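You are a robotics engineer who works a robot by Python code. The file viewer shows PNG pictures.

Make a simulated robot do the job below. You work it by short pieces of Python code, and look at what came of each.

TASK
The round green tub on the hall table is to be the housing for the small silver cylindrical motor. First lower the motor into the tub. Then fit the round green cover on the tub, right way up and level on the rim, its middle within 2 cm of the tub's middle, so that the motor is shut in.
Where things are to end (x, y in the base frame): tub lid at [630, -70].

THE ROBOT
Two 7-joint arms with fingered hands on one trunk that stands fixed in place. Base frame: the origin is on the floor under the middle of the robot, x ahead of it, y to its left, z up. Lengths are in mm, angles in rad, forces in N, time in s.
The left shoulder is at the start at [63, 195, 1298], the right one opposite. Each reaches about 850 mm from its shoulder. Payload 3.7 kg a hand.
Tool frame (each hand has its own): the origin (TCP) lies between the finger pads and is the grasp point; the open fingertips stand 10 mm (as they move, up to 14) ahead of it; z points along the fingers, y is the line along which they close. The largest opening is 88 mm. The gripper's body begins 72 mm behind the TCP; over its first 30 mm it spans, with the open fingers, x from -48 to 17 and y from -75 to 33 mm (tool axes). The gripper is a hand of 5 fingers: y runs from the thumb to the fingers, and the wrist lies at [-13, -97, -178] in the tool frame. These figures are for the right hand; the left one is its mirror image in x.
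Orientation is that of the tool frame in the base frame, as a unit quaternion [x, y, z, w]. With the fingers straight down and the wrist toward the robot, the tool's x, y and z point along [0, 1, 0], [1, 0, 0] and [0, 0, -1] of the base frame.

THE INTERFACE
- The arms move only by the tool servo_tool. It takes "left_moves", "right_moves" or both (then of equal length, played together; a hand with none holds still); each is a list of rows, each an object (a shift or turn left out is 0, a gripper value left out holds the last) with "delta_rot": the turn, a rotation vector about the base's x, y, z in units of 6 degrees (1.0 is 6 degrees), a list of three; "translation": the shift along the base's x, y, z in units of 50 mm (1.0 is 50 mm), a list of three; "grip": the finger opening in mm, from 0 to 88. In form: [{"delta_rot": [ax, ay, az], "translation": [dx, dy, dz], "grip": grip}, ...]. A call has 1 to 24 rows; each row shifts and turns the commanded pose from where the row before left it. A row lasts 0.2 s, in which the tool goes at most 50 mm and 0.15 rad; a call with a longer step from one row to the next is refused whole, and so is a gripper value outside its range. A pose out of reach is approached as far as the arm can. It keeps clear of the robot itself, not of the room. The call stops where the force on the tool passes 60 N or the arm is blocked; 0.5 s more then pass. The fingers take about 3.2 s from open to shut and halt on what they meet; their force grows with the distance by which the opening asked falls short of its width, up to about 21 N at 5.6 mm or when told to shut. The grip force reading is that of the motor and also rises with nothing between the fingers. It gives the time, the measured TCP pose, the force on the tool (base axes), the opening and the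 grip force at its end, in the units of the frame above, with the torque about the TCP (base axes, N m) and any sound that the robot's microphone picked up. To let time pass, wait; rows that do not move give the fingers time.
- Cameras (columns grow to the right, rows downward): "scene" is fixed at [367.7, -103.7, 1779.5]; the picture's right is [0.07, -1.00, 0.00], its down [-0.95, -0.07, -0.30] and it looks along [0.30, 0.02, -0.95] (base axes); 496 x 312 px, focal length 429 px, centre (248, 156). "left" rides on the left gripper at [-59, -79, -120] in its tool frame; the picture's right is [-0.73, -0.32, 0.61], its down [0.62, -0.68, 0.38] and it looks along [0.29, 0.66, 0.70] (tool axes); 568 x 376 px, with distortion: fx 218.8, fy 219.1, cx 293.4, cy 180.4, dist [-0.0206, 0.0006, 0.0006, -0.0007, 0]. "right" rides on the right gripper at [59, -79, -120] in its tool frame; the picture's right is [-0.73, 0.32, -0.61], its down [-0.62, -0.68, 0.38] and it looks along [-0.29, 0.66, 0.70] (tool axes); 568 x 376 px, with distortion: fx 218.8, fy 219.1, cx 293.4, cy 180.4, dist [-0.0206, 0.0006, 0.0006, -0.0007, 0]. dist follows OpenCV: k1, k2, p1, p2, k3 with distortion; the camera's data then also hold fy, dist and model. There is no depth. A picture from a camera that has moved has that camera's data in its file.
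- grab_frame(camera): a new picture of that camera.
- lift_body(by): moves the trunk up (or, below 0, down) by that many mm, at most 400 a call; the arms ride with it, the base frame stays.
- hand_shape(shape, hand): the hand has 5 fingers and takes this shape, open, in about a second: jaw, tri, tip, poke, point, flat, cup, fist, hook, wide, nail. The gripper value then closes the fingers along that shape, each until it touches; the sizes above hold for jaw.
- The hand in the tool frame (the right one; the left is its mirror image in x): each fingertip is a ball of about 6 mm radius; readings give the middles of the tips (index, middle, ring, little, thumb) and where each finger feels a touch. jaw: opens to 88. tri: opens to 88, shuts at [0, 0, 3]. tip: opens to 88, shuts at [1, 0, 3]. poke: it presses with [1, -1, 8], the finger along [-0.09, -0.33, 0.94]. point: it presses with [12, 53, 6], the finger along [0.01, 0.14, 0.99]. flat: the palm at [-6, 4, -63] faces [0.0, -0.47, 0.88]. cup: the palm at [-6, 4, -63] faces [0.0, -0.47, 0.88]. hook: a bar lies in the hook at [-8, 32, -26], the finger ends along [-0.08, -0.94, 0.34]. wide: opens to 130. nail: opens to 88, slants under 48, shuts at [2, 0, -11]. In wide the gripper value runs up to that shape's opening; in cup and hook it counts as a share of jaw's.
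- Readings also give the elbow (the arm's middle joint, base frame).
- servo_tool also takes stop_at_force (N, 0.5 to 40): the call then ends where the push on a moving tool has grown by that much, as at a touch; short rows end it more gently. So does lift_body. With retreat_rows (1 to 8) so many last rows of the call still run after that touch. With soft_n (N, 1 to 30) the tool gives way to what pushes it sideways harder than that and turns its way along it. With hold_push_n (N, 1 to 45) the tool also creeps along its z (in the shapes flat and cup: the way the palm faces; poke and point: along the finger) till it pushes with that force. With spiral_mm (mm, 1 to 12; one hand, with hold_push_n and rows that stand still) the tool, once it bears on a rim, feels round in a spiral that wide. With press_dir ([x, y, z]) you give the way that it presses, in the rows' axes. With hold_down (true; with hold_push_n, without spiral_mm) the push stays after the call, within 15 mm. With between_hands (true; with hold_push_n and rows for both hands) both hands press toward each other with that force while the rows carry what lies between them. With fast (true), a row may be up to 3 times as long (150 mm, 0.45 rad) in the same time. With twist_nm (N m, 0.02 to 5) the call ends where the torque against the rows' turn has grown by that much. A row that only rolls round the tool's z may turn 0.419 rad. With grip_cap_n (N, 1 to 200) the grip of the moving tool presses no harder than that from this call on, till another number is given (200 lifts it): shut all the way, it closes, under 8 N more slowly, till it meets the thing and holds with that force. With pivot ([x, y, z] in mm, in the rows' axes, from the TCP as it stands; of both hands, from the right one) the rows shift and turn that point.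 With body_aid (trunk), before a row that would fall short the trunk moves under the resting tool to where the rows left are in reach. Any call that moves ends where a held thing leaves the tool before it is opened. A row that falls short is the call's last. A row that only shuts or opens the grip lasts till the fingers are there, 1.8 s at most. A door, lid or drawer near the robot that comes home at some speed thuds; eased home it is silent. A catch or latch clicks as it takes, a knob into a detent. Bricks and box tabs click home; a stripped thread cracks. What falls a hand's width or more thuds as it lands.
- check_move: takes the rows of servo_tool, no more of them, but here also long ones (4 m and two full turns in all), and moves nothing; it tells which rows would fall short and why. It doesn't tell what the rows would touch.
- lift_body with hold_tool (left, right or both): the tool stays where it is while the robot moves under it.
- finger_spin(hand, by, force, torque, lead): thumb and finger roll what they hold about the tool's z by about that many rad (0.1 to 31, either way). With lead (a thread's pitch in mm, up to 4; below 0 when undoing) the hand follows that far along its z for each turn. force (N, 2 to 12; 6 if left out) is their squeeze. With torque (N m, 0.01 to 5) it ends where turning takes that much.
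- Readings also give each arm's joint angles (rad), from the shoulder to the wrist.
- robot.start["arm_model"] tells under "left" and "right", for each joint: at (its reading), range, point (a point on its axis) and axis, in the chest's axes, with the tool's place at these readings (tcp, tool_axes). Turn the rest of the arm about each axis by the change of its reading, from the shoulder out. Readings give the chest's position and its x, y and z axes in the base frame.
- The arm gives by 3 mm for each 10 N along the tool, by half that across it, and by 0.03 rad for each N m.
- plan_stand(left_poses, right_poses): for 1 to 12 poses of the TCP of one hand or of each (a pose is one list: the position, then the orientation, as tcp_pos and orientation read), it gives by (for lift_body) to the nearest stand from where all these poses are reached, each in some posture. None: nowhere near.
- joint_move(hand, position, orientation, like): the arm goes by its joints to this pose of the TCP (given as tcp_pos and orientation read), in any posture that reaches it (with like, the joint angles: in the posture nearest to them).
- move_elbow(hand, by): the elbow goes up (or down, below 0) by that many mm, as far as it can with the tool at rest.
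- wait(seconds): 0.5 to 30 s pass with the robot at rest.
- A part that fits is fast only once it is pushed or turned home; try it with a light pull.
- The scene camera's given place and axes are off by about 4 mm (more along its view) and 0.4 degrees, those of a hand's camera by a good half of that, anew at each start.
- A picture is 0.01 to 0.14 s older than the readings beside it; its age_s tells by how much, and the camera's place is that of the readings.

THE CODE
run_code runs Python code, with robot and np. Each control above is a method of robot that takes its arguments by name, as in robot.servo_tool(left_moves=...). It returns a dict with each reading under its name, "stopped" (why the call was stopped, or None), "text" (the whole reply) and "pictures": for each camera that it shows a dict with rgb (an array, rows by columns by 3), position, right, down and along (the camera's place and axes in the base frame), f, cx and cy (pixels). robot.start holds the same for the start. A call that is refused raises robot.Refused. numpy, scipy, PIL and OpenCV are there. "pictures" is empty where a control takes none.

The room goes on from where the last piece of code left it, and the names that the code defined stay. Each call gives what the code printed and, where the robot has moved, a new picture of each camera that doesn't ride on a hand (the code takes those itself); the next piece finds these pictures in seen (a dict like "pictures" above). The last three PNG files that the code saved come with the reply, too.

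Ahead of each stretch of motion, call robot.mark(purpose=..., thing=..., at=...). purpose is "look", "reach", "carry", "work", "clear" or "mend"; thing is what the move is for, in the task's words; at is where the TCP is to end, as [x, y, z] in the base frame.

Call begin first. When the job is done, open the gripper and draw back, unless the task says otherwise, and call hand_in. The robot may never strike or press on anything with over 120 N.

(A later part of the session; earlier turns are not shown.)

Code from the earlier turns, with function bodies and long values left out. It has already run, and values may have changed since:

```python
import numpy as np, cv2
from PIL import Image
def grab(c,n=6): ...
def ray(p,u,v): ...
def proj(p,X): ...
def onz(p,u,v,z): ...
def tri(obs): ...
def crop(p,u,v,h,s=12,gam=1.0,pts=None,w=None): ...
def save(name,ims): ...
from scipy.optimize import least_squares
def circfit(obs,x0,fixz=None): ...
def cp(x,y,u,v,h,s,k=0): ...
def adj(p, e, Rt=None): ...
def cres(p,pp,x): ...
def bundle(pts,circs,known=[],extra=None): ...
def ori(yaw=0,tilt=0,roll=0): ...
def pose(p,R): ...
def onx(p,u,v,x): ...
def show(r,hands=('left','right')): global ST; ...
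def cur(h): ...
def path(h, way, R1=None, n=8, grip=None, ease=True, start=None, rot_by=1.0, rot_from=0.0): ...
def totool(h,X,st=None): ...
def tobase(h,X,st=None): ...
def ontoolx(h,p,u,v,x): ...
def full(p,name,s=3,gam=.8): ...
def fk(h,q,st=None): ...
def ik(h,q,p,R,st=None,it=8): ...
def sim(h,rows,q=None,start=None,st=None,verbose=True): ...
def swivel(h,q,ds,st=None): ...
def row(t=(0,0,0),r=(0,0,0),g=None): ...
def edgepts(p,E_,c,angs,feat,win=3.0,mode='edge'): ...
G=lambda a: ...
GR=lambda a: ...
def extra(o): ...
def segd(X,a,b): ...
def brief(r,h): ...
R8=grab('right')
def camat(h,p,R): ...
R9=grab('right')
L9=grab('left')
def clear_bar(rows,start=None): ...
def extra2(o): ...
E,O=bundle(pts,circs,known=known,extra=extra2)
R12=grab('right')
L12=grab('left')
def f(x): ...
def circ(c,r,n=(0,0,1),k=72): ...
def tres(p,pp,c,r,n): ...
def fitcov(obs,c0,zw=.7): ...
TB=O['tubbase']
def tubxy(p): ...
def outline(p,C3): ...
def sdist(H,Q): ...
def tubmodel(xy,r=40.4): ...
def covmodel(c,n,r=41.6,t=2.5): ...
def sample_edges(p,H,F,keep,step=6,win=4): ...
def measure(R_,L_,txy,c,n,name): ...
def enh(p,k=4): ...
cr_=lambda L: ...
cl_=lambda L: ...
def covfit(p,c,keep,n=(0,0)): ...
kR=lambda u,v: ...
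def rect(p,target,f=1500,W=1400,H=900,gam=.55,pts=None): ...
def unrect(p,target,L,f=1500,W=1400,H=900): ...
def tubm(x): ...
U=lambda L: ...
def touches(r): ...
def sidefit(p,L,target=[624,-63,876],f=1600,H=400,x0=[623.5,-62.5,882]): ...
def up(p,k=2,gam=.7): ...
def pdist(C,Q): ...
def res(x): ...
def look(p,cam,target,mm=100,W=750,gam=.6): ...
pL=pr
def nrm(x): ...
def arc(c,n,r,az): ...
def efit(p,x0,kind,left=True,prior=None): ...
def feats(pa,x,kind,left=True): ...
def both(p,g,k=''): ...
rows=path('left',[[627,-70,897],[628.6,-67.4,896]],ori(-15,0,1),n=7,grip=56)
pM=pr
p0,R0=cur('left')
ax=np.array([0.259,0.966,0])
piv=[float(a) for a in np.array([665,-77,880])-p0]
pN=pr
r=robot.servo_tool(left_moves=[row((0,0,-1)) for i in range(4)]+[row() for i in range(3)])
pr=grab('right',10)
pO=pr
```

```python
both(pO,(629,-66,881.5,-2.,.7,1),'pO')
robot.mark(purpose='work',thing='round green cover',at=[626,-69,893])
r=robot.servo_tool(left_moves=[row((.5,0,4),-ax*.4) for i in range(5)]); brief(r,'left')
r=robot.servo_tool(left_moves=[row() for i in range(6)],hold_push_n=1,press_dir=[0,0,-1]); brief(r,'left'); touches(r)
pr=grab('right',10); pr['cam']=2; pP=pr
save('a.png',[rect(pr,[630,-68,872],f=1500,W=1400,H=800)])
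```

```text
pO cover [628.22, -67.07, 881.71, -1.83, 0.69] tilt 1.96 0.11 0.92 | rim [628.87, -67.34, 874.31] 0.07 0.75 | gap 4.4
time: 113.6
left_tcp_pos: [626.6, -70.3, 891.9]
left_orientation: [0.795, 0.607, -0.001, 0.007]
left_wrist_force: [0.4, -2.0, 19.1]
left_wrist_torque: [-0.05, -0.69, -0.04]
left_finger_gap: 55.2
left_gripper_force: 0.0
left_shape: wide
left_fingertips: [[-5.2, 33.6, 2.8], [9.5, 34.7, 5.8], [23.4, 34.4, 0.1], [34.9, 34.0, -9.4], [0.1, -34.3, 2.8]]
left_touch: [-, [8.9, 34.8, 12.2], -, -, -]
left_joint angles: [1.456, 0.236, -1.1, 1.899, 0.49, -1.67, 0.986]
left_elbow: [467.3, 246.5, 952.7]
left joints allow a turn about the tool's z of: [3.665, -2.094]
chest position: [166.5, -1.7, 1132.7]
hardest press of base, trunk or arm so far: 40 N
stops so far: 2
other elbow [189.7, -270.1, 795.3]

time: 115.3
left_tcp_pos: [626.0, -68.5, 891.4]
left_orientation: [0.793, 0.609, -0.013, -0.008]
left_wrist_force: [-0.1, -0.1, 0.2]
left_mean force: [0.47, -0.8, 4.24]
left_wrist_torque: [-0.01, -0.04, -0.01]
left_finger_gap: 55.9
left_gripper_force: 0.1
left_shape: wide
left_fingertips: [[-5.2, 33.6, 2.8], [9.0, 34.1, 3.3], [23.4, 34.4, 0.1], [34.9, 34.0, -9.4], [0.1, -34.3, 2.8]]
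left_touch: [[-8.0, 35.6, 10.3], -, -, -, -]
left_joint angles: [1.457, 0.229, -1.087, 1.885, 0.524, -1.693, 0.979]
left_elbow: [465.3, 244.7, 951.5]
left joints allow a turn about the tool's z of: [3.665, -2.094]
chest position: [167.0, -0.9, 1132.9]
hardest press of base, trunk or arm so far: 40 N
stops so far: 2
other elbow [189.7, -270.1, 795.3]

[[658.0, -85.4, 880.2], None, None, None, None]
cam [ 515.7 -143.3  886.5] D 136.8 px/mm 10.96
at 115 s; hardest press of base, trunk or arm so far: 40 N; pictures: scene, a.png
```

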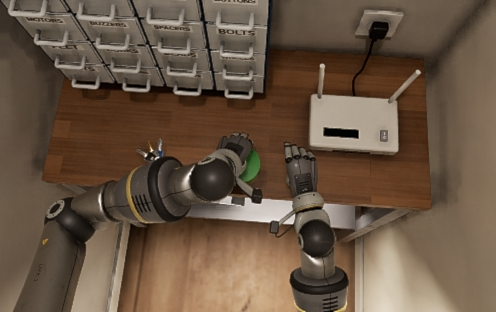

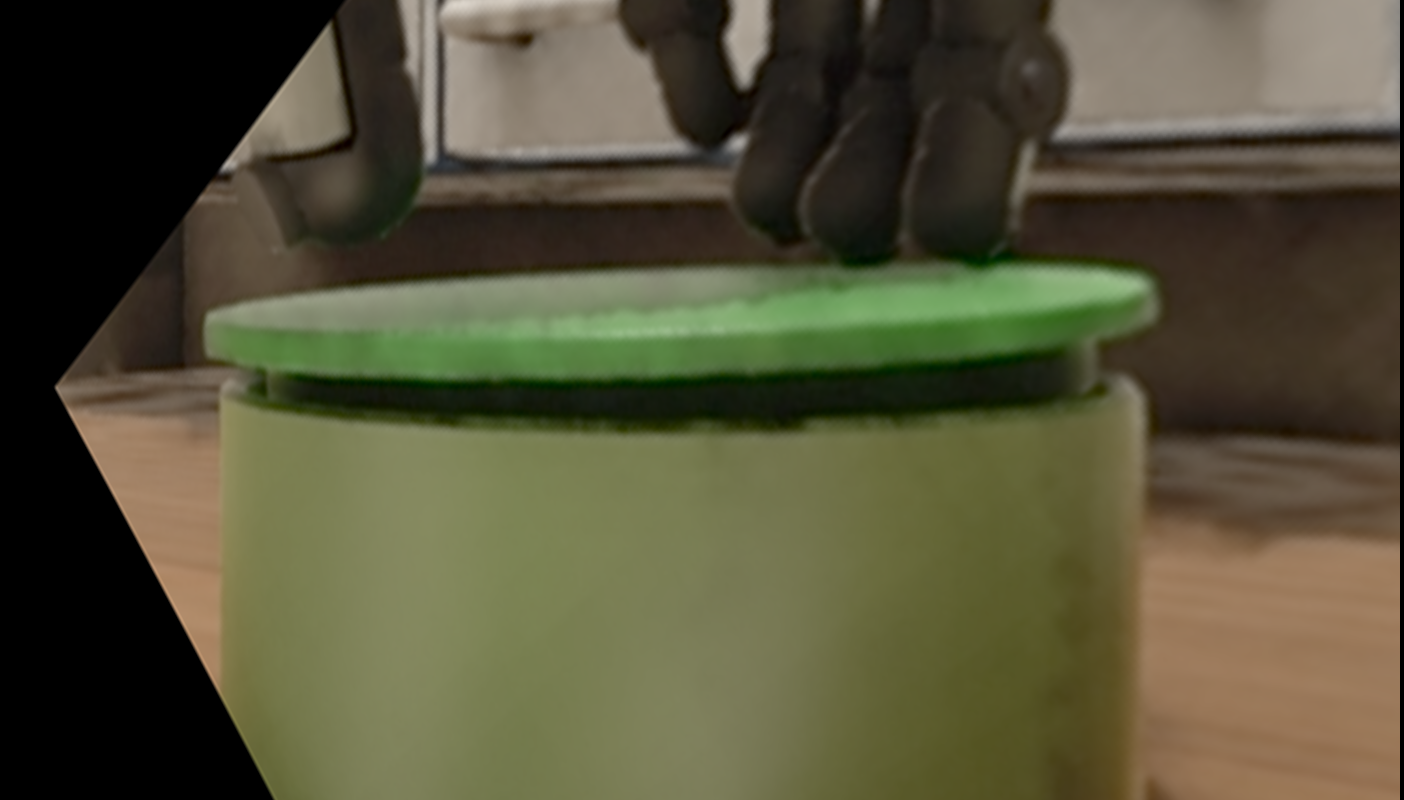

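```python
x,t=both(pP,(629,-66,881.5,-2.3,.7,1),'pP')
ims=[rect(p,[640,-102,877],f=3000,W=380,H=420,gam=.4) for p in (pL,pM,pO,pP)]
ims2=[rect(p,[600,-41,877],f=3000,W=380,H=420,gam=.4) for p in (pL,pM,pO,pP)]
Image.fromarray(np.vstack([np.hstack(ims),np.hstack(ims2)])).save('a.png')
save('b.png',[rect(pP,[629,-66,877],f=2300,W=1550,H=400,gam=.33)])
```

```text
pP cover [629.15, -66.49, 882.05, -2.3, 0.79] tilt 2.43 0.12 1.0 | rim [629.87, -66.84, 874.65] 0.05 0.85 | gap 4.4
cam [ 516.3 -142.9  885.8] D 130.2 px/mm 23.03
cam [ 514.5 -143.4  884.2] D 132.1 px/mm 22.71
cam [ 511.7 -142.4  886.8] D 134.5 px/mm 22.31
cam [ 515.7 -143.3  886.5] D 131.0 px/mm 22.91
cam [ 516.3 -142.9  885.8] D 131.8 px/mm 22.76
cam [ 514.5 -143.4  884.2] D 133.4 px/mm 22.5
cam [ 511.7 -142.4  886.8] D 134.4 px/mm 22.32
cam [ 515.7 -143.3  886.5] D 132.5 px/mm 22.64
cam [ 515.7 -143.3  886.5] D 137.1 px/mm 16.77
at 115 s; hardest press of base, trunk or arm so far: 40 N; pictures: a.png, b.png
```

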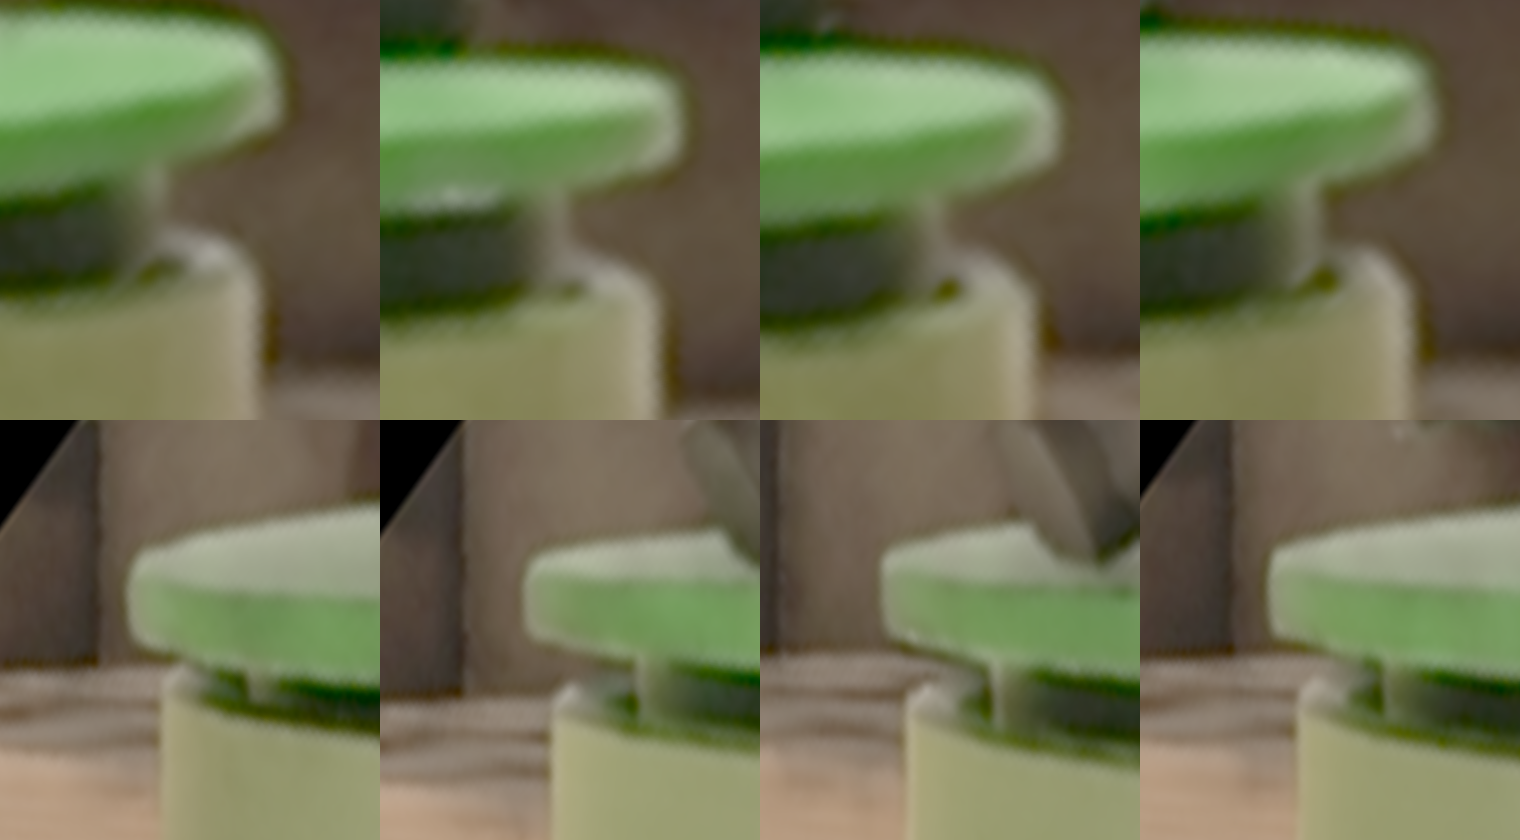

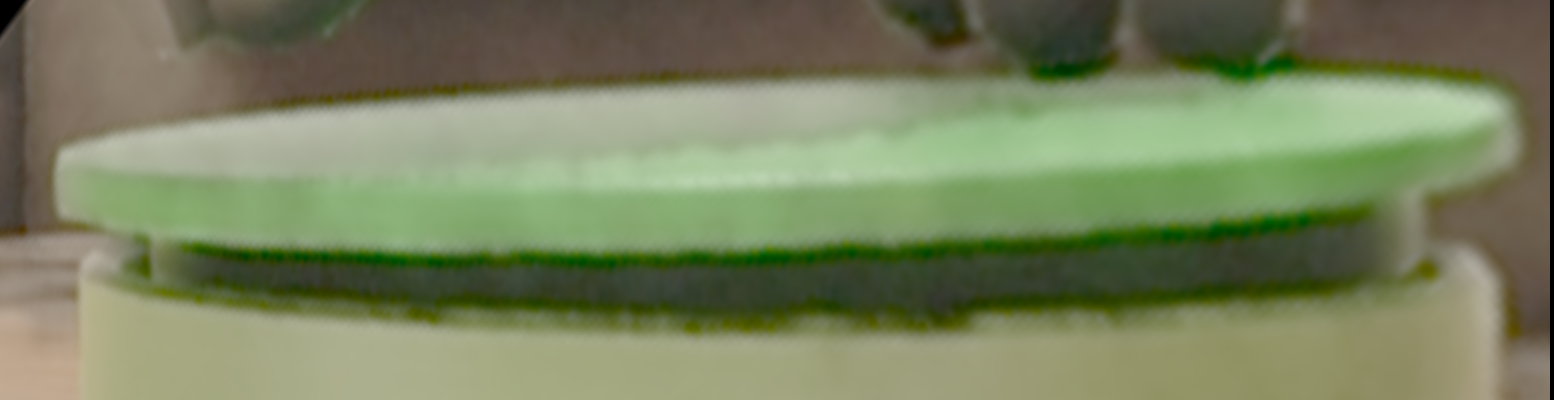

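```python
robot.mark(purpose='work',thing='round green cover',at=[625,-68,886])
p0,R0=cur('left'); ux=np.array([0.966,-0.259,0])
piv=[float(a) for a in np.array([658,-85,881])-p0]
r=robot.servo_tool(left_moves=[row((-1.1,.55,0),ux*1.1+ax*.3) for i in range(5)]+[row() for i in range(4)],pivot=piv,hold_push_n=42,press_dir=[0,0,-1]); brief(r,'left'); touches(r)
def cop(r):
    F=np.array(r['left_wrist_force']);M=np.array(r['left_wrist_torque'])*1000; p=np.array(r['left_tcp_pos']); h=880-p[2]
    return (p[:2]+[(h*F[0]-M[1])/F[2],(M[0]+h*F[1])/F[2]]).round(1)
print('cop',cop(r))
pr=grab('right',8); pr['cam']=2; pQ=pr
save('a.png',[rect(pr,[630,-68,872],f=1500,W=1400,H=800)])
x,t=both(pr,(629,-66,881.5,-2.,.7,1),'pQ')
```

```text
time: 117.5
left_tcp_pos: [622.9, -69.3, 888.7]
left_orientation: [0.792, 0.609, 0.032, -0.009]
left_wrist_force: [0.2, 1.5, 41.2]
left_mean force: [-0.6, 1.32, 41.87]
left_wrist_torque: [-0.58, -1.48, 0.05]
left_finger_gap: 56.8
left_gripper_force: 0.0
left_shape: wide
left_fingertips: [[-5.3, 35.6, 4.3], [9.5, 33.0, 4.7], [23.4, 34.4, 0.1], [34.9, 34.0, -9.4], [0.1, -34.3, 2.8]]
left_touch: [[-8.9, 39.2, 10.0], [5.0, 32.8, 9.9], -, -, -]
left_joint angles: [1.464, 0.216, -1.14, 1.894, 0.44, -1.716, 0.984]
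left_elbow: [467.7, 240.1, 953.3]
left joints allow a turn about the tool's z of: [3.665, -2.094]
chest position: [162.9, 0.5, 1133.6]
hardest press of base, trunk or arm so far: 40 N
stops so far: 2
other elbow [191.6, -271.5, 799.3]

[[658.9, -87.4, 879.1], [656.3, -72.4, 879.9], None, None, None]
cop [658.8 -83.7]
cam [ 512.5 -143.   885.5] D 139.4 px/mm 10.76
pQ cover [607.51, -79.71, 882.46, -0.58, 1.07] tilt 1.21 0.19 0.71 | rim [608.1, -79.84, 873.67] 0.16 0.8 | gap 5.79
at 118 s; hardest press of base, trunk or arm so far: 40 N; pictures: scene, a.png
```

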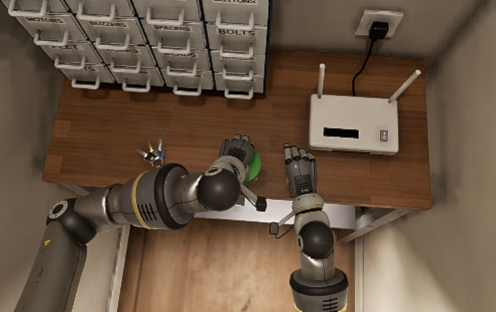

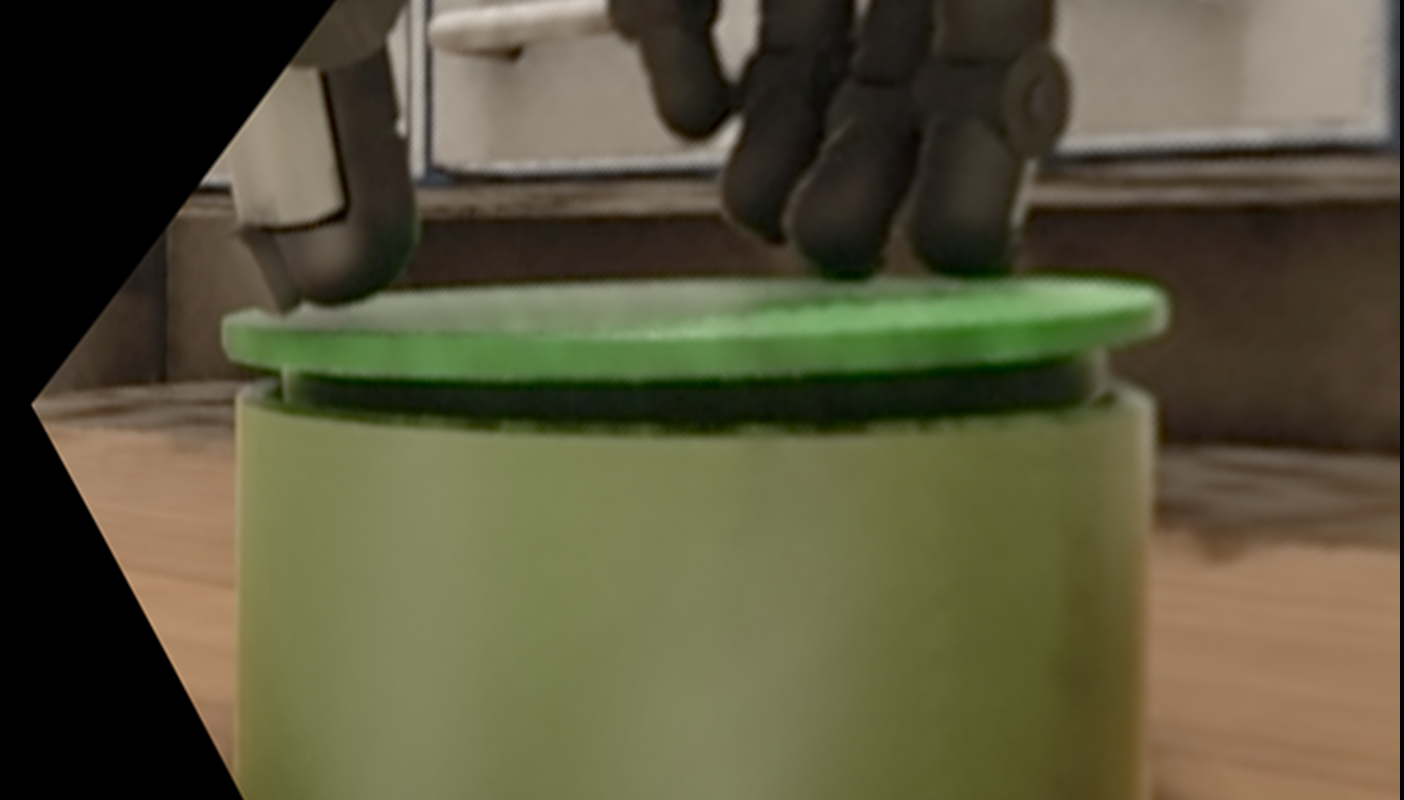

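```python
def bestfit(p,k='',gs=None):
    best=None
    for dy in (-4,-2,0,2,4):
      for z in (881.5,):
        g=np.array([629-.55*dy,-67.5+.83*dy,z,-1.8,.7])
        x,sd,ok=efit(p,g,'cov',True,prior=lambda y:[0.1*((y[:2]-g[:2])@[.83,.55])])
        if best is None or sd/ok**3<best[0]: best=(sd/ok**3,x)
    return both(p,list(best[1])+[1],k)
bestfit(pQ,'pQ')
r=robot.servo_tool(left_moves=[row((-.1,.05,-1.5),ax*.1) for i in range(6)]+[row() for i in range(3)]); brief(r,'left'); touches(r); print(cop(r))
pr=grab('right',8); pr['cam']=2; pR=pr
save('a.png',[rect(pr,[630,-68,872],f=1500,W=1400,H=800)])
x,t=bestfit(pr,'pR')
```

```text
pQ cover [628.54, -68.3, 881.47, -1.75, 0.67] tilt 1.87 0.13 0.97 | rim [629.19, -68.55, 874.09] 0.08 0.8 | gap 4.39
time: 120.2
left_tcp_pos: [624.5, -69.1, 888.5]
left_orientation: [0.79, 0.613, 0.033, -0.004]
left_wrist_force: [0.5, 1.4, 51.9]
left_mean force: [-0.7, 2.29, 53.36]
left_wrist_torque: [-0.77, -1.8, 0.09]
left_finger_gap: 55.7
left_gripper_force: 0.0
left_shape: wide
left_fingertips: [[-4.9, 34.3, 2.9], [9.9, 33.3, 3.5], [23.4, 34.4, 0.1], [34.9, 34.0, -9.4], [-0.4, -34.8, 2.7]]
left_touch: [[-9.6, 38.3, 8.9], [6.4, 33.1, 9.6], -, -, [-1.8, -38.9, 8.6]]
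left_joint angles: [1.459, 0.216, -1.14, 1.892, 0.428, -1.709, 0.99]
left_elbow: [469.3, 238.4, 953.5]
left joints allow a turn about the tool's z of: [3.665, -0.524]
chest position: [161.2, -0.4, 1134.1]
hardest press of base, trunk or arm so far: 40 N
stops so far: 2
other elbow [188.6, -271.7, 798.8]

[[659.6, -87.5, 880.4], [658.6, -70.7, 880.4], None, None, [586.8, -60.7, 878.5]]
[659.1 -84.2]
cam [ 512.4 -142.7  885.6] D 139.3 px/mm 10.77
pR cover [629.17, -68.14, 880.91, -1.81, 0.57] tilt 1.9 0.1 0.94 | rim [629.83, -68.4, 873.49] 0.04 0.7 | gap 4.42
at 120 s; hardest press of base, trunk or arm so far: 40 N; pictures: scene, a.png
```

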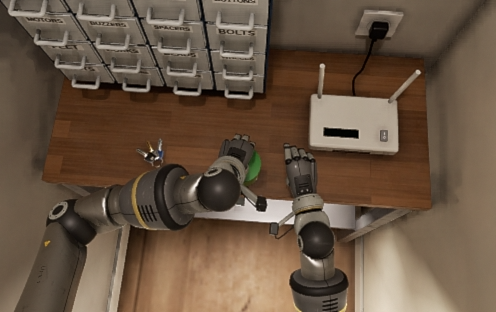

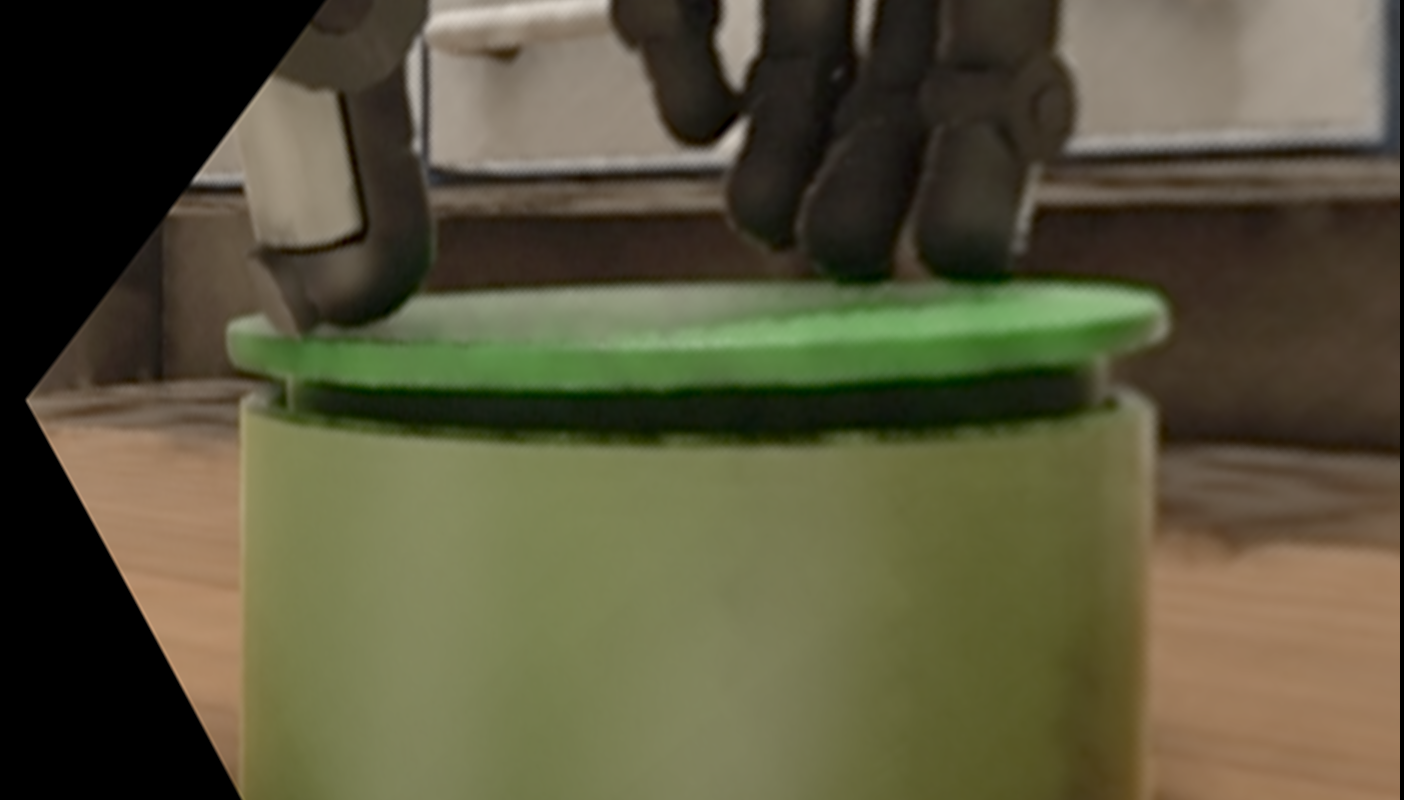

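```python
robot.mark(purpose='work',thing='round green cover',at=[613,-81,888])
p0,R0=cur('left')
piv=[float(a) for a in np.array([659.6,-87.5,880.4])-p0]
az=np.radians(np.linspace(-32.5,-56,9)); rr=np.linspace(35.7,35,9); P=np.c_[rr*np.cos(az),rr*np.sin(az),0*az]
r=robot.servo_tool(left_moves=[row(d,ux*.45+ax*.08) for d in np.diff(P,axis=0)]+[row() for i in range(2)],pivot=piv,hold_push_n=45,press_dir=[0,0,-1]); brief(r,'left'); touches(r); print(cop(r))
pr=grab('right',8); pr['cam']=2; pS=pr
save('a.png',[rect(pr,[630,-68,872],f=1500,W=1400,H=800)])
x,t=bestfit(pr,'pS')
```

```text
time: 122.8
left_tcp_pos: [616.5, -76.4, 889.7]
left_orientation: [0.785, 0.616, 0.054, -0.037]
left_wrist_force: [9.0, 4.7, 47.0]
left_mean force: [7.08, 4.18, 47.0]
left_wrist_torque: [-0.62, -1.58, 0.31]
left_finger_gap: 54.6
left_gripper_force: 0.0
left_shape: wide
left_fingertips: [[-5.0, 30.2, 2.8], [9.0, 34.2, 3.1], [23.4, 34.4, 0.1], [34.9, 34.0, -9.4], [0.2, -33.9, 2.7]]
left_touch: [[-8.2, 33.6, 8.4], -, -, -, -]
left_joint angles: [1.487, 0.159, -1.175, 1.869, 0.414, -1.801, 0.993]
left_elbow: [472.9, 218.2, 957.2]
left joints allow a turn about the tool's z of: [3.665, -2.094]
chest position: [162.8, 0.6, 1133.4]
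hardest press of base, trunk or arm so far: 40 N
stops so far: 2
other elbow [188.6, -271.7, 798.8]

[[647.5, -91.3, 880.6], None, None, None, None]
[648.3 -90.6]
cam [ 512.9 -141.8  886.6] D 138.4 px/mm 10.84
pS cover [627.13, -69.55, 881.85, -2.07, 0.45] tilt 2.12 0.14 0.95 | rim [627.74, -69.75, 874.21] 0.05 0.7 | gap 4.64
at 123 s; hardest press of base, trunk or arm so far: 40 N; pictures: scene, a.png
```

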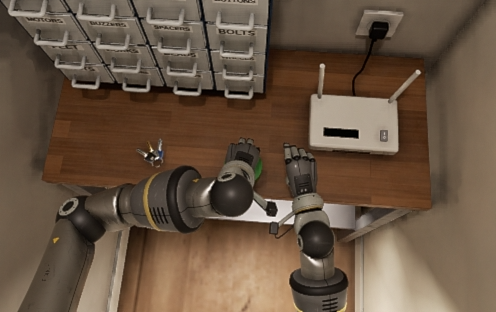

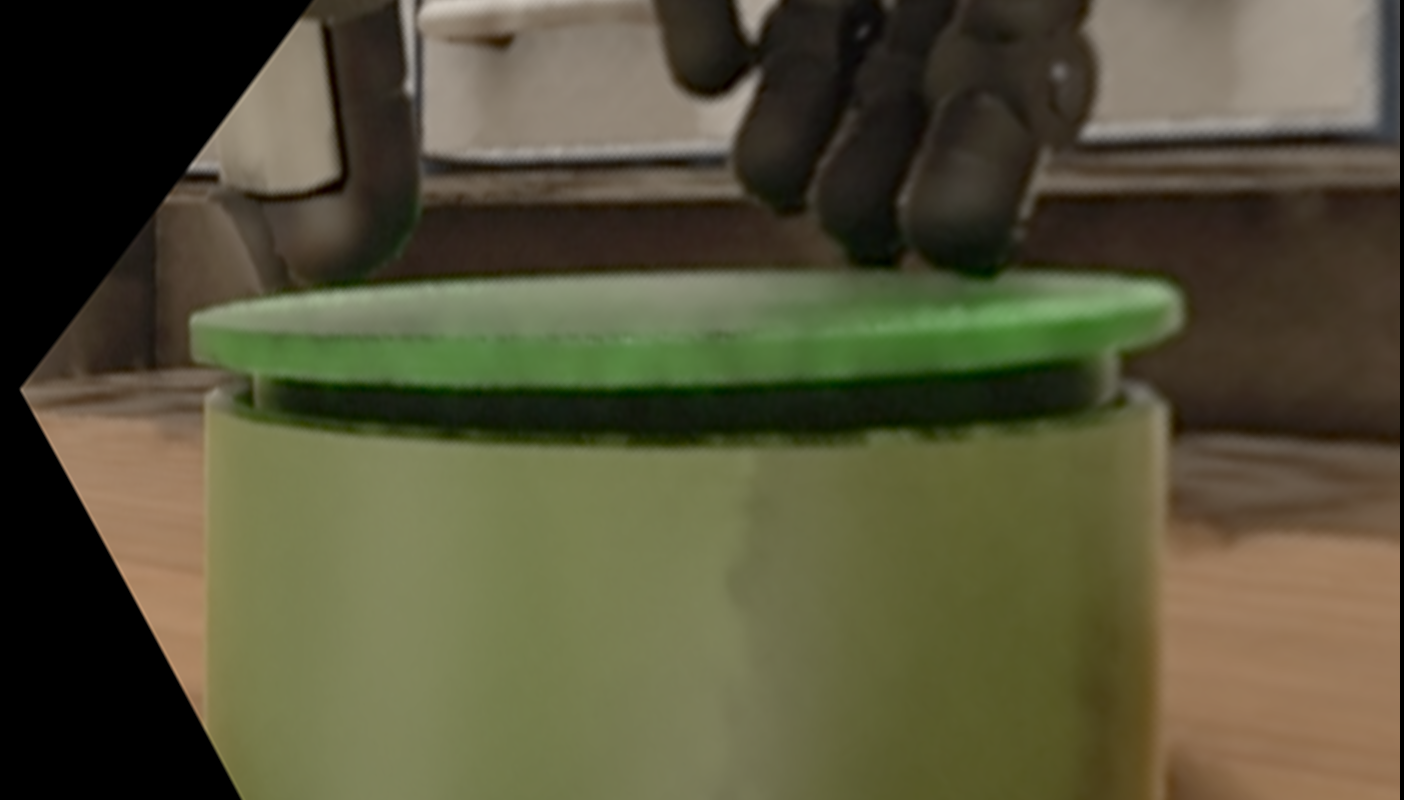

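```python
print(TB)
def gcent(p,cam,z):
    rgb=p['rgb'];m=((rgb[...,1]>1.55*rgb[...,0])&(rgb[...,1]>1.5*rgb[...,2])&(rgb[...,1]>35)).astype(np.uint8)
    n,lab,stt,cen=cv2.connectedComponentsWithStats(cv2.morphologyEx(m,cv2.MORPH_OPEN,np.ones((5,5))))
    i=1+stt[1:,4].argmax(); pa=adj(p,E[cam])
    s=least_squares(lambda x:proj(pa,[x[0],x[1],z])[0]-cen[i],[720,10]); return s.x
for k,c in [('R12',2),('L12',1),('R8',2),('R7',2),('R9',2),('L9',1)]: print(k,gcent(globals()[k],c,839).round(1))
c12=gcent(R12,2,839); c8=gcent(R9,2,839)
W=[look(R12,2,[*c12,839],mm=110),look(L12,1,[*c12,839],mm=110),look(R8,2,[*c8,839],mm=120),look(L9,1,[*c8,839],mm=120)]
save('a.png',[W[0]['rgb'],W[1]['rgb']]); save('b.png',[W[2]['rgb'],W[3]['rgb']])
```

```text
[634.1640718  -65.64898484 831.13218179  39.73709999]
R12 [687.7  42.9]
L12 [683.4  23.8]
R8 [774.4  59.2]
R7 [777.3  60.8]
R9 [776.3  55.4]
L9 [775.2  57.2]
at 123 s; hardest press of base, trunk or arm so far: 40 N; pictures: a.png, b.png
```

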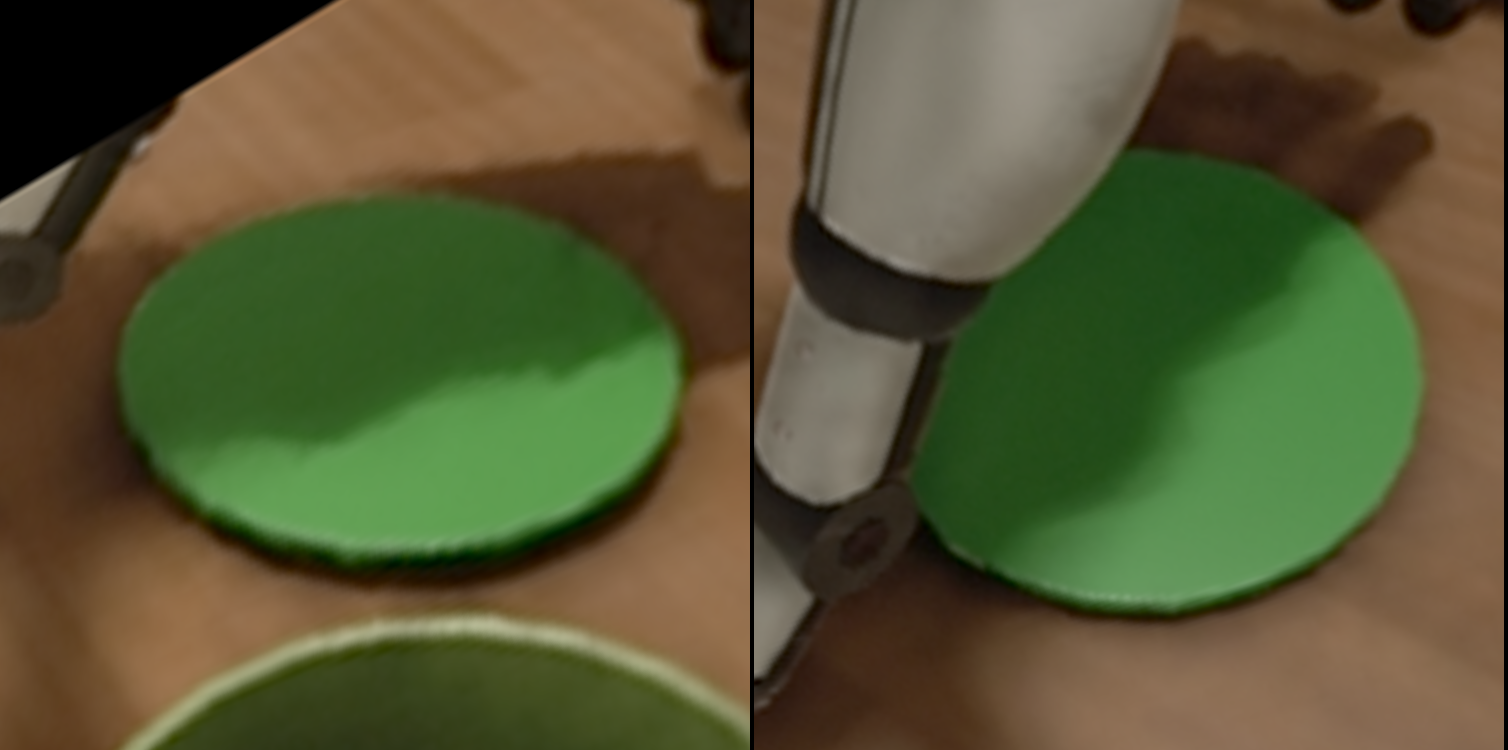

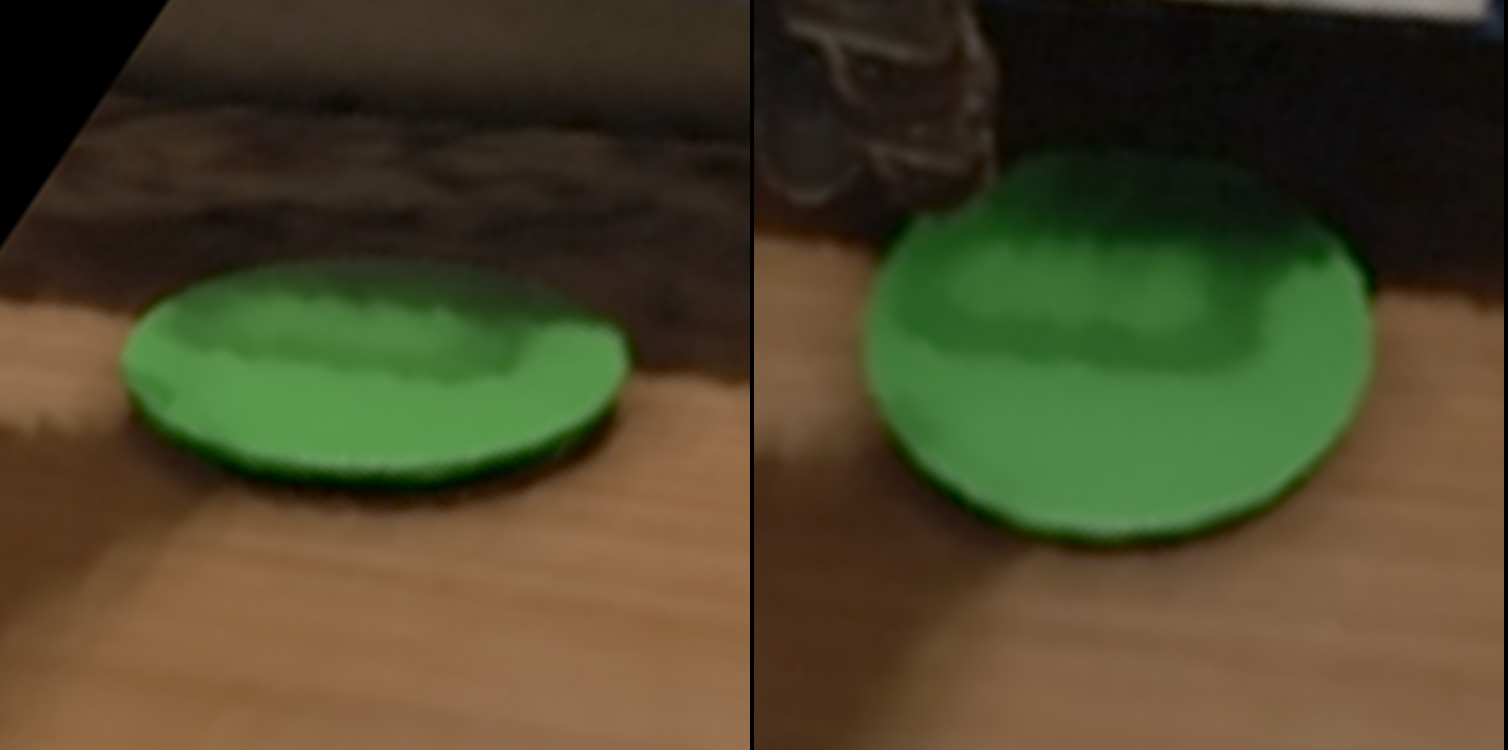

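```python
robot.mark(purpose='work',thing='round green cover',at=[600,-89,888])
p0,R0=cur('left')
piv=[float(a) for a in np.array([647.5,-91.3,880.6])-p0]
P=np.array([[646,-93],[645,-96],[643.5,-98.5],[641.5,-100.7],[639,-102.5],[636,-104],[633,-105]]); P=np.c_[P,0*P[:,0]]
r=robot.servo_tool(left_moves=[row(d) for d in np.diff(P,axis=0)]+[row() for i in range(2)],hold_push_n=45,press_dir=[0,0,-1]); brief(r,'left'); touches(r); print(cop(r))
pr=grab('right',8); pr['cam']=2; pT=pr
save('a.png',[rect(pr,[627,-71,872],f=1500,W=1400,H=800)])
```

```text
time: 124.8
left_tcp_pos: [599.5, -88.6, 890.0]
left_orientation: [0.786, 0.615, 0.052, -0.041]
left_wrist_force: [-2.7, 8.5, 43.5]
left_mean force: [-1.84, 9.25, 44.55]
left_wrist_torque: [-0.51, -1.51, 0.23]
left_finger_gap: 55.9
left_gripper_force: 0.0
left_shape: wide
left_fingertips: [[-3.2, 34.7, 2.9], [9.0, 34.2, 3.1], [23.4, 34.4, 0.1], [34.9, 34.0, -9.4], [0.2, -33.9, 2.7]]
left_touch: [[-5.5, 37.2, 9.6], -, -, -, -]
left_joint angles: [1.48, 0.124, -1.189, 1.883, 0.407, -1.845, 1.019]
left_elbow: [474.6, 206.8, 953.8]
left joints allow a turn about the tool's z of: [3.665, -1.92]
chest position: [163.4, 0.1, 1133.7]
hardest press of base, trunk or arm so far: 40 N
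stops so far: 2
other elbow [188.6, -271.7, 798.8]

[[634.6, -101.6, 879.7], None, None, None, None]
[ 634.8 -102.3]
cam [ 512.  -140.6  887.9] D 134.4 px/mm 11.16
at 125 s; hardest press of base, trunk or arm so far: 40 N; pictures: scene, a.png
```

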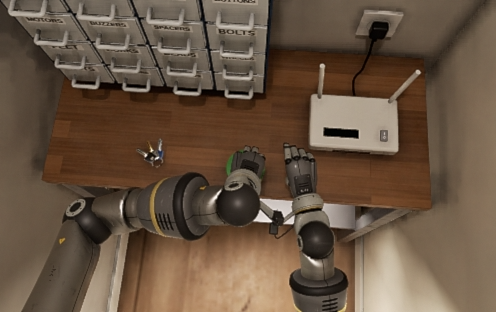

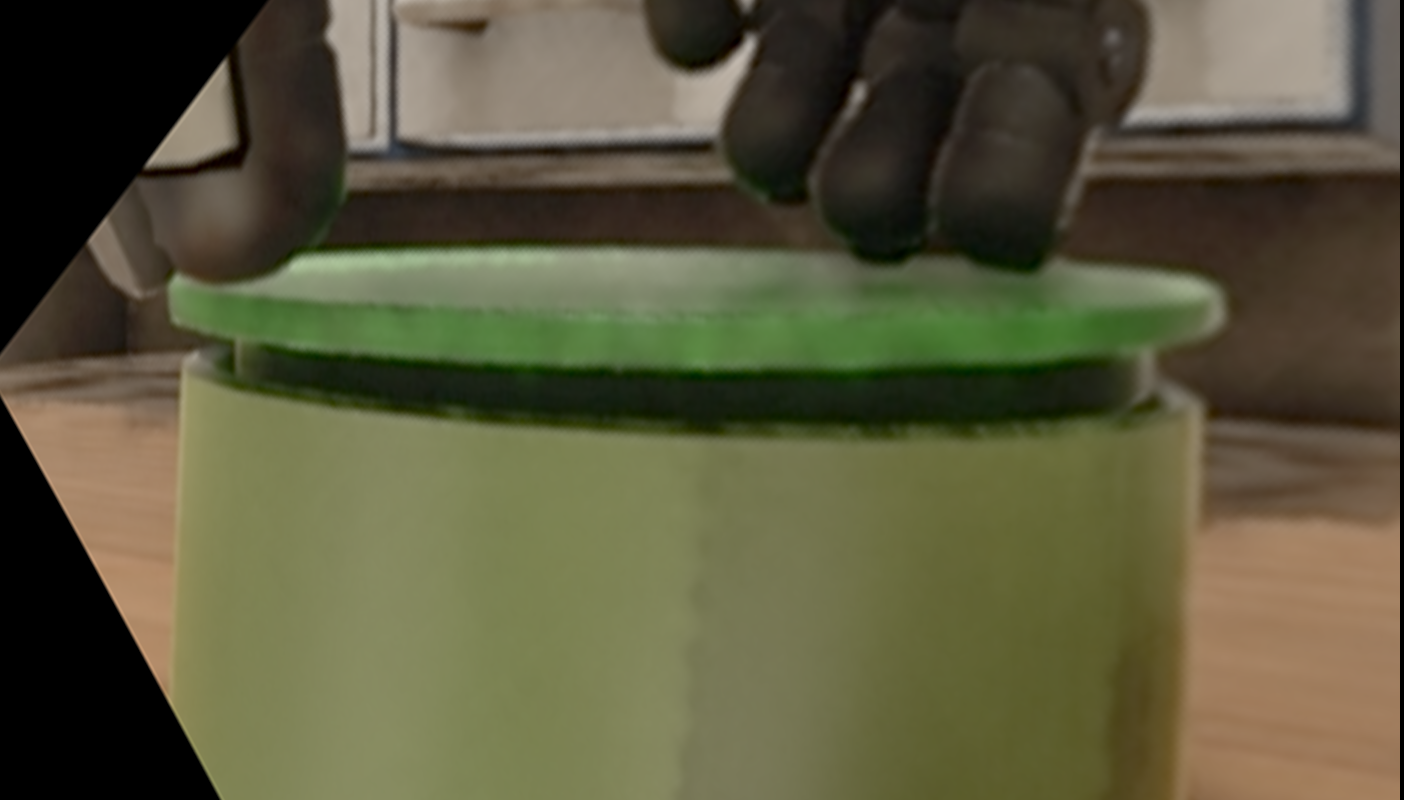

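```python
robot.mark(purpose='work',thing='round green cover',at=[594,-61,888])
p0,R0=cur('left')
piv=[float(a) for a in np.array([634.6,-101.6,879.7])-p0]
w=np.array([.04,.06,.1,.15,.18,.18,.15,.09,.05]); D=np.array([-3,31.5,0])
r=robot.servo_tool(left_moves=[row(D*k,(-ux*7-ax*1.5)*k) for k in w]+[row() for i in range(1)],pivot=piv,hold_push_n=15,press_dir=[0,0,-1]); brief(r,'left'); touches(r); print(cop(r))
pr=grab('right',8); pr['cam']=2; pU=pr
save('a.png',[rect(pr,[627,-68,872],f=1500,W=1400,H=800)])
x,t=bestfit(pr,'pU')
```

```text
time: 127.3
left_tcp_pos: [593.5, -57.6, 889.9]
left_orientation: [0.795, 0.607, -0.001, -0.014]
left_wrist_force: [-2.9, -3.3, 14.3]
left_wrist_torque: [-0.24, -0.41, -0.11]
left_finger_gap: 53.0
left_gripper_force: 0.1
left_shape: wide
left_fingertips: [[-4.7, 29.2, 3.0], [9.8, 33.9, 3.2], [23.4, 34.4, 0.1], [34.9, 34.0, -9.4], [0.2, -33.9, 2.7]]
left_touch: [[-7.7, 30.9, 9.3], [6.5, 33.9, 9.9], -, -, -]
left_joint angles: [1.408, 0.251, -1.091, 2.009, 0.482, -1.778, 1.0]
left_elbow: [458.2, 251.4, 939.7]
left joints allow a turn about the tool's z of: [4.014, -1.92]
chest position: [166.1, -0.6, 1133.5]
hardest press of base, trunk or arm so far: 40 N
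stops so far: 2
other elbow [188.6, -271.7, 798.8]

[[621.1, -73.0, 879.8], [627.7, -60.0, 879.3], None, None, None]
[624.2 -72.1]
cam [ 514.2 -143.1  886.7] D 135.5 px/mm 11.07
pU cover [624.61, -67.16, 882.23, -2.18, -0.32] tilt 2.2 0.17 0.74 | rim [624.71, -66.58, 874.12] 0.12 0.4 | gap 5.11
at 127 s; hardest press of base, trunk or arm so far: 40 N; pictures: scene, a.png
```

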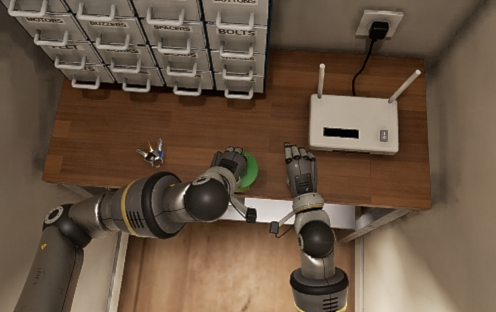

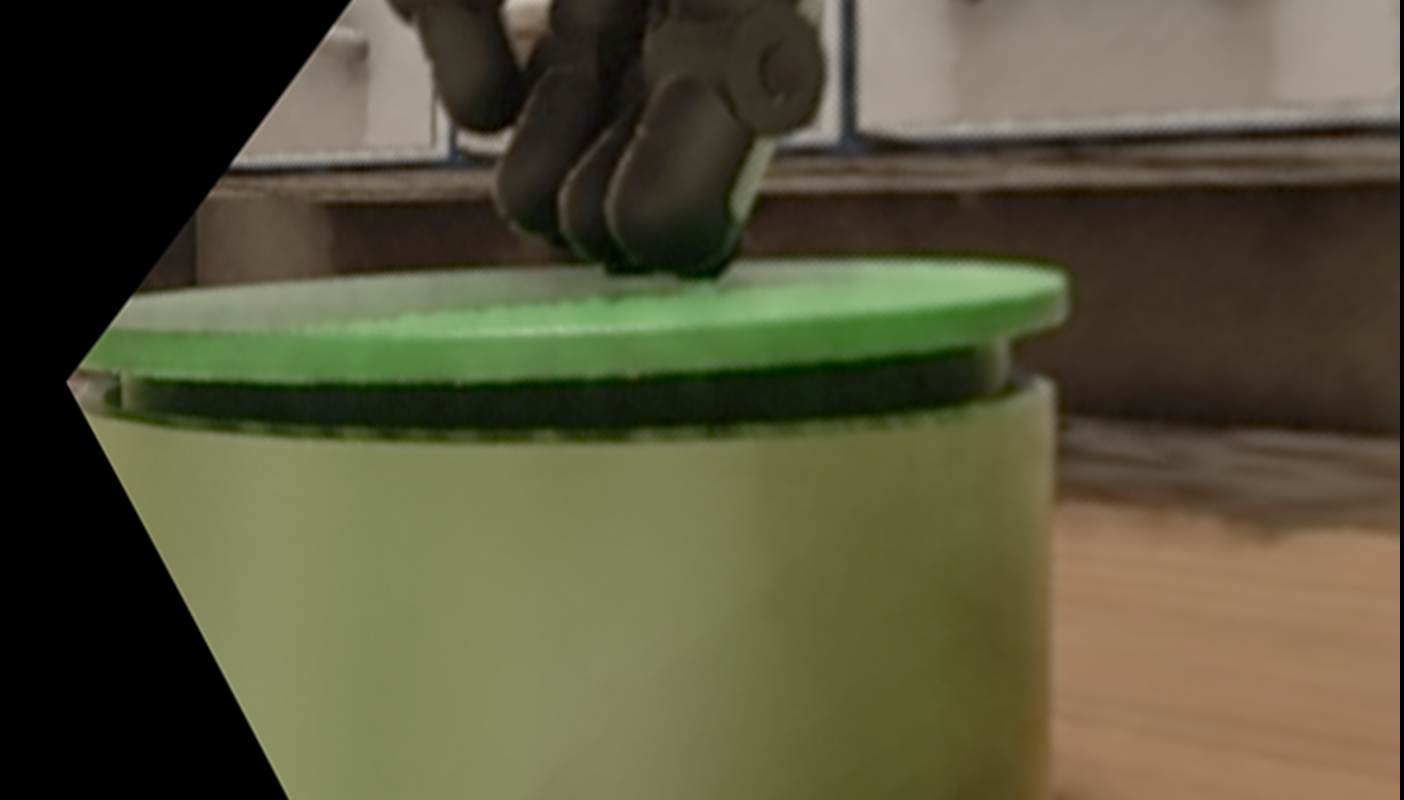

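```python
def tubfit(p,L,target,H=800):
    pa=adj(p,E[2]); eo=unrect(p,target,L,H=H)
    s=least_squares(lambda x:sdist(outline(pa,covmodel([x[0],x[1],874.3],[0,0,1],40,t=40)),eo),[622,-62],diff_step=[1e-4,1e-3]); return s.x
pa=adj(pU,E[2]); eo=unrect(pU,[627,-68,872],[(120,390),(1010,360)],H=800)
s=least_squares(lambda x:sdist(outline(pa,covmodel([x[0],x[1],885],[0,0,1],36.25,t=20)),eo),[622,-62],diff_step=[1e-4,1e-3]); print(s.x)
x,t=both(pU,(s.x[0],s.x[1],881.8,-2,.7,0),'pU')
```

```text
[614.77395433 -63.40323295]
pU cover [614.28, -62.66, 882.48, -2.14, 0.81] tilt 2.29 0.11 0.93 | rim [614.96, -62.96, 875.23] 0.04 0.95 | gap 4.26
at 127 s; hardest press of base, trunk or arm so far: 40 N; pictures: none, as the robot has not moved
```

```python
robot.mark(purpose='work',thing='round green cover',at=[584,-55,888])
r=robot.servo_tool(left_moves=[row((-.5,-1.5,5)),row((-1,-1,5)),row((-4,1,2)),row((-5,1,0)),row((-2.5,1,-2))]); brief(r,'left')
r=robot.servo_tool(left_moves=[row() for i in range(9)],hold_push_n=45,press_dir=[0,0,-1]); brief(r,'left'); touches(r); print(cop(r))
pr=grab('right',8); pr['cam']=2; pV=pr
save('a.png',[rect(pr,[620,-65,872],f=1500,W=1400,H=800)])
x,t=both(pr,(614.5,-63,881.3,-2,.7,0),'pV')
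```

```text
time: 129.2
left_tcp_pos: [581.3, -54.5, 891.0]
left_orientation: [0.794, 0.607, -0.005, -0.027]
left_wrist_force: [0.5, -1.0, 0.8]
left_wrist_torque: [-0.01, -0.08, -0.02]
left_finger_gap: 55.4
left_gripper_force: 0.1
left_shape: wide
left_fingertips: [[-5.0, 33.7, 2.4], [9.5, 33.4, 3.7], [23.4, 34.4, 0.1], [34.9, 34.0, -9.4], [0.2, -33.9, 2.7]]
left_touch: [-, [5.8, 34.2, 10.4], -, -, -]
left_joint angles: [1.401, 0.243, -1.087, 2.042, 0.496, -1.834, 1.016]
left_elbow: [457.4, 251.1, 939.3]
left joints allow a turn about the tool's z of: [4.014, -1.745]
chest position: [166.8, 0.3, 1132.6]
hardest press of base, trunk or arm so far: 40 N
stops so far: 2
other elbow [188.6, -271.7, 798.8]

time: 131.6
left_tcp_pos: [581.8, -56.6, 886.3]
left_orientation: [0.794, 0.608, 0.011, 0.007]
left_wrist_force: [-8.0, 6.9, 44.0]
left_mean force: [-3.96, 3.45, 34.98]
left_wrist_torque: [-0.6, -1.4, 0.07]
left_finger_gap: 55.0
left_gripper_force: 0.0
left_shape: wide
left_fingertips: [[-3.6, 32.5, 3.1], [8.9, 34.1, 3.1], [23.4, 34.4, 0.1], [34.9, 34.0, -9.4], [0.2, -33.9, 2.7]]
left_touch: [[-8.0, 35.1, 9.4], [6.3, 33.0, 9.7], -, -, -]
left_joint angles: [1.374, 0.265, -1.105, 2.066, 0.421, -1.777, 1.026]
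left_elbow: [451.7, 256.3, 930.1]
left joints allow a turn about the tool's z of: [4.014, -0.349]
chest position: [162.1, 1.8, 1134.7]
hardest press of base, trunk or arm so far: 40 N
stops so far: 2
other elbow [190.0, -269.6, 798.4]

[[613.8, -73.5, 877.7], [615.5, -59.1, 877.5], None, None, None]
[614.8 -71.2]
cam [ 512.6 -142.7  885.5] D 132.5 px/mm 11.32
pV cover [614.71, -63.32, 881.56, -2.4, 0.71] tilt 2.5 0.07 0.96 | rim [615.38, -63.6, 874.31] 0.03 0.85 | gap 4.25
at 132 s; hardest press of base, trunk or arm so far: 40 N; pictures: scene, a.png
```

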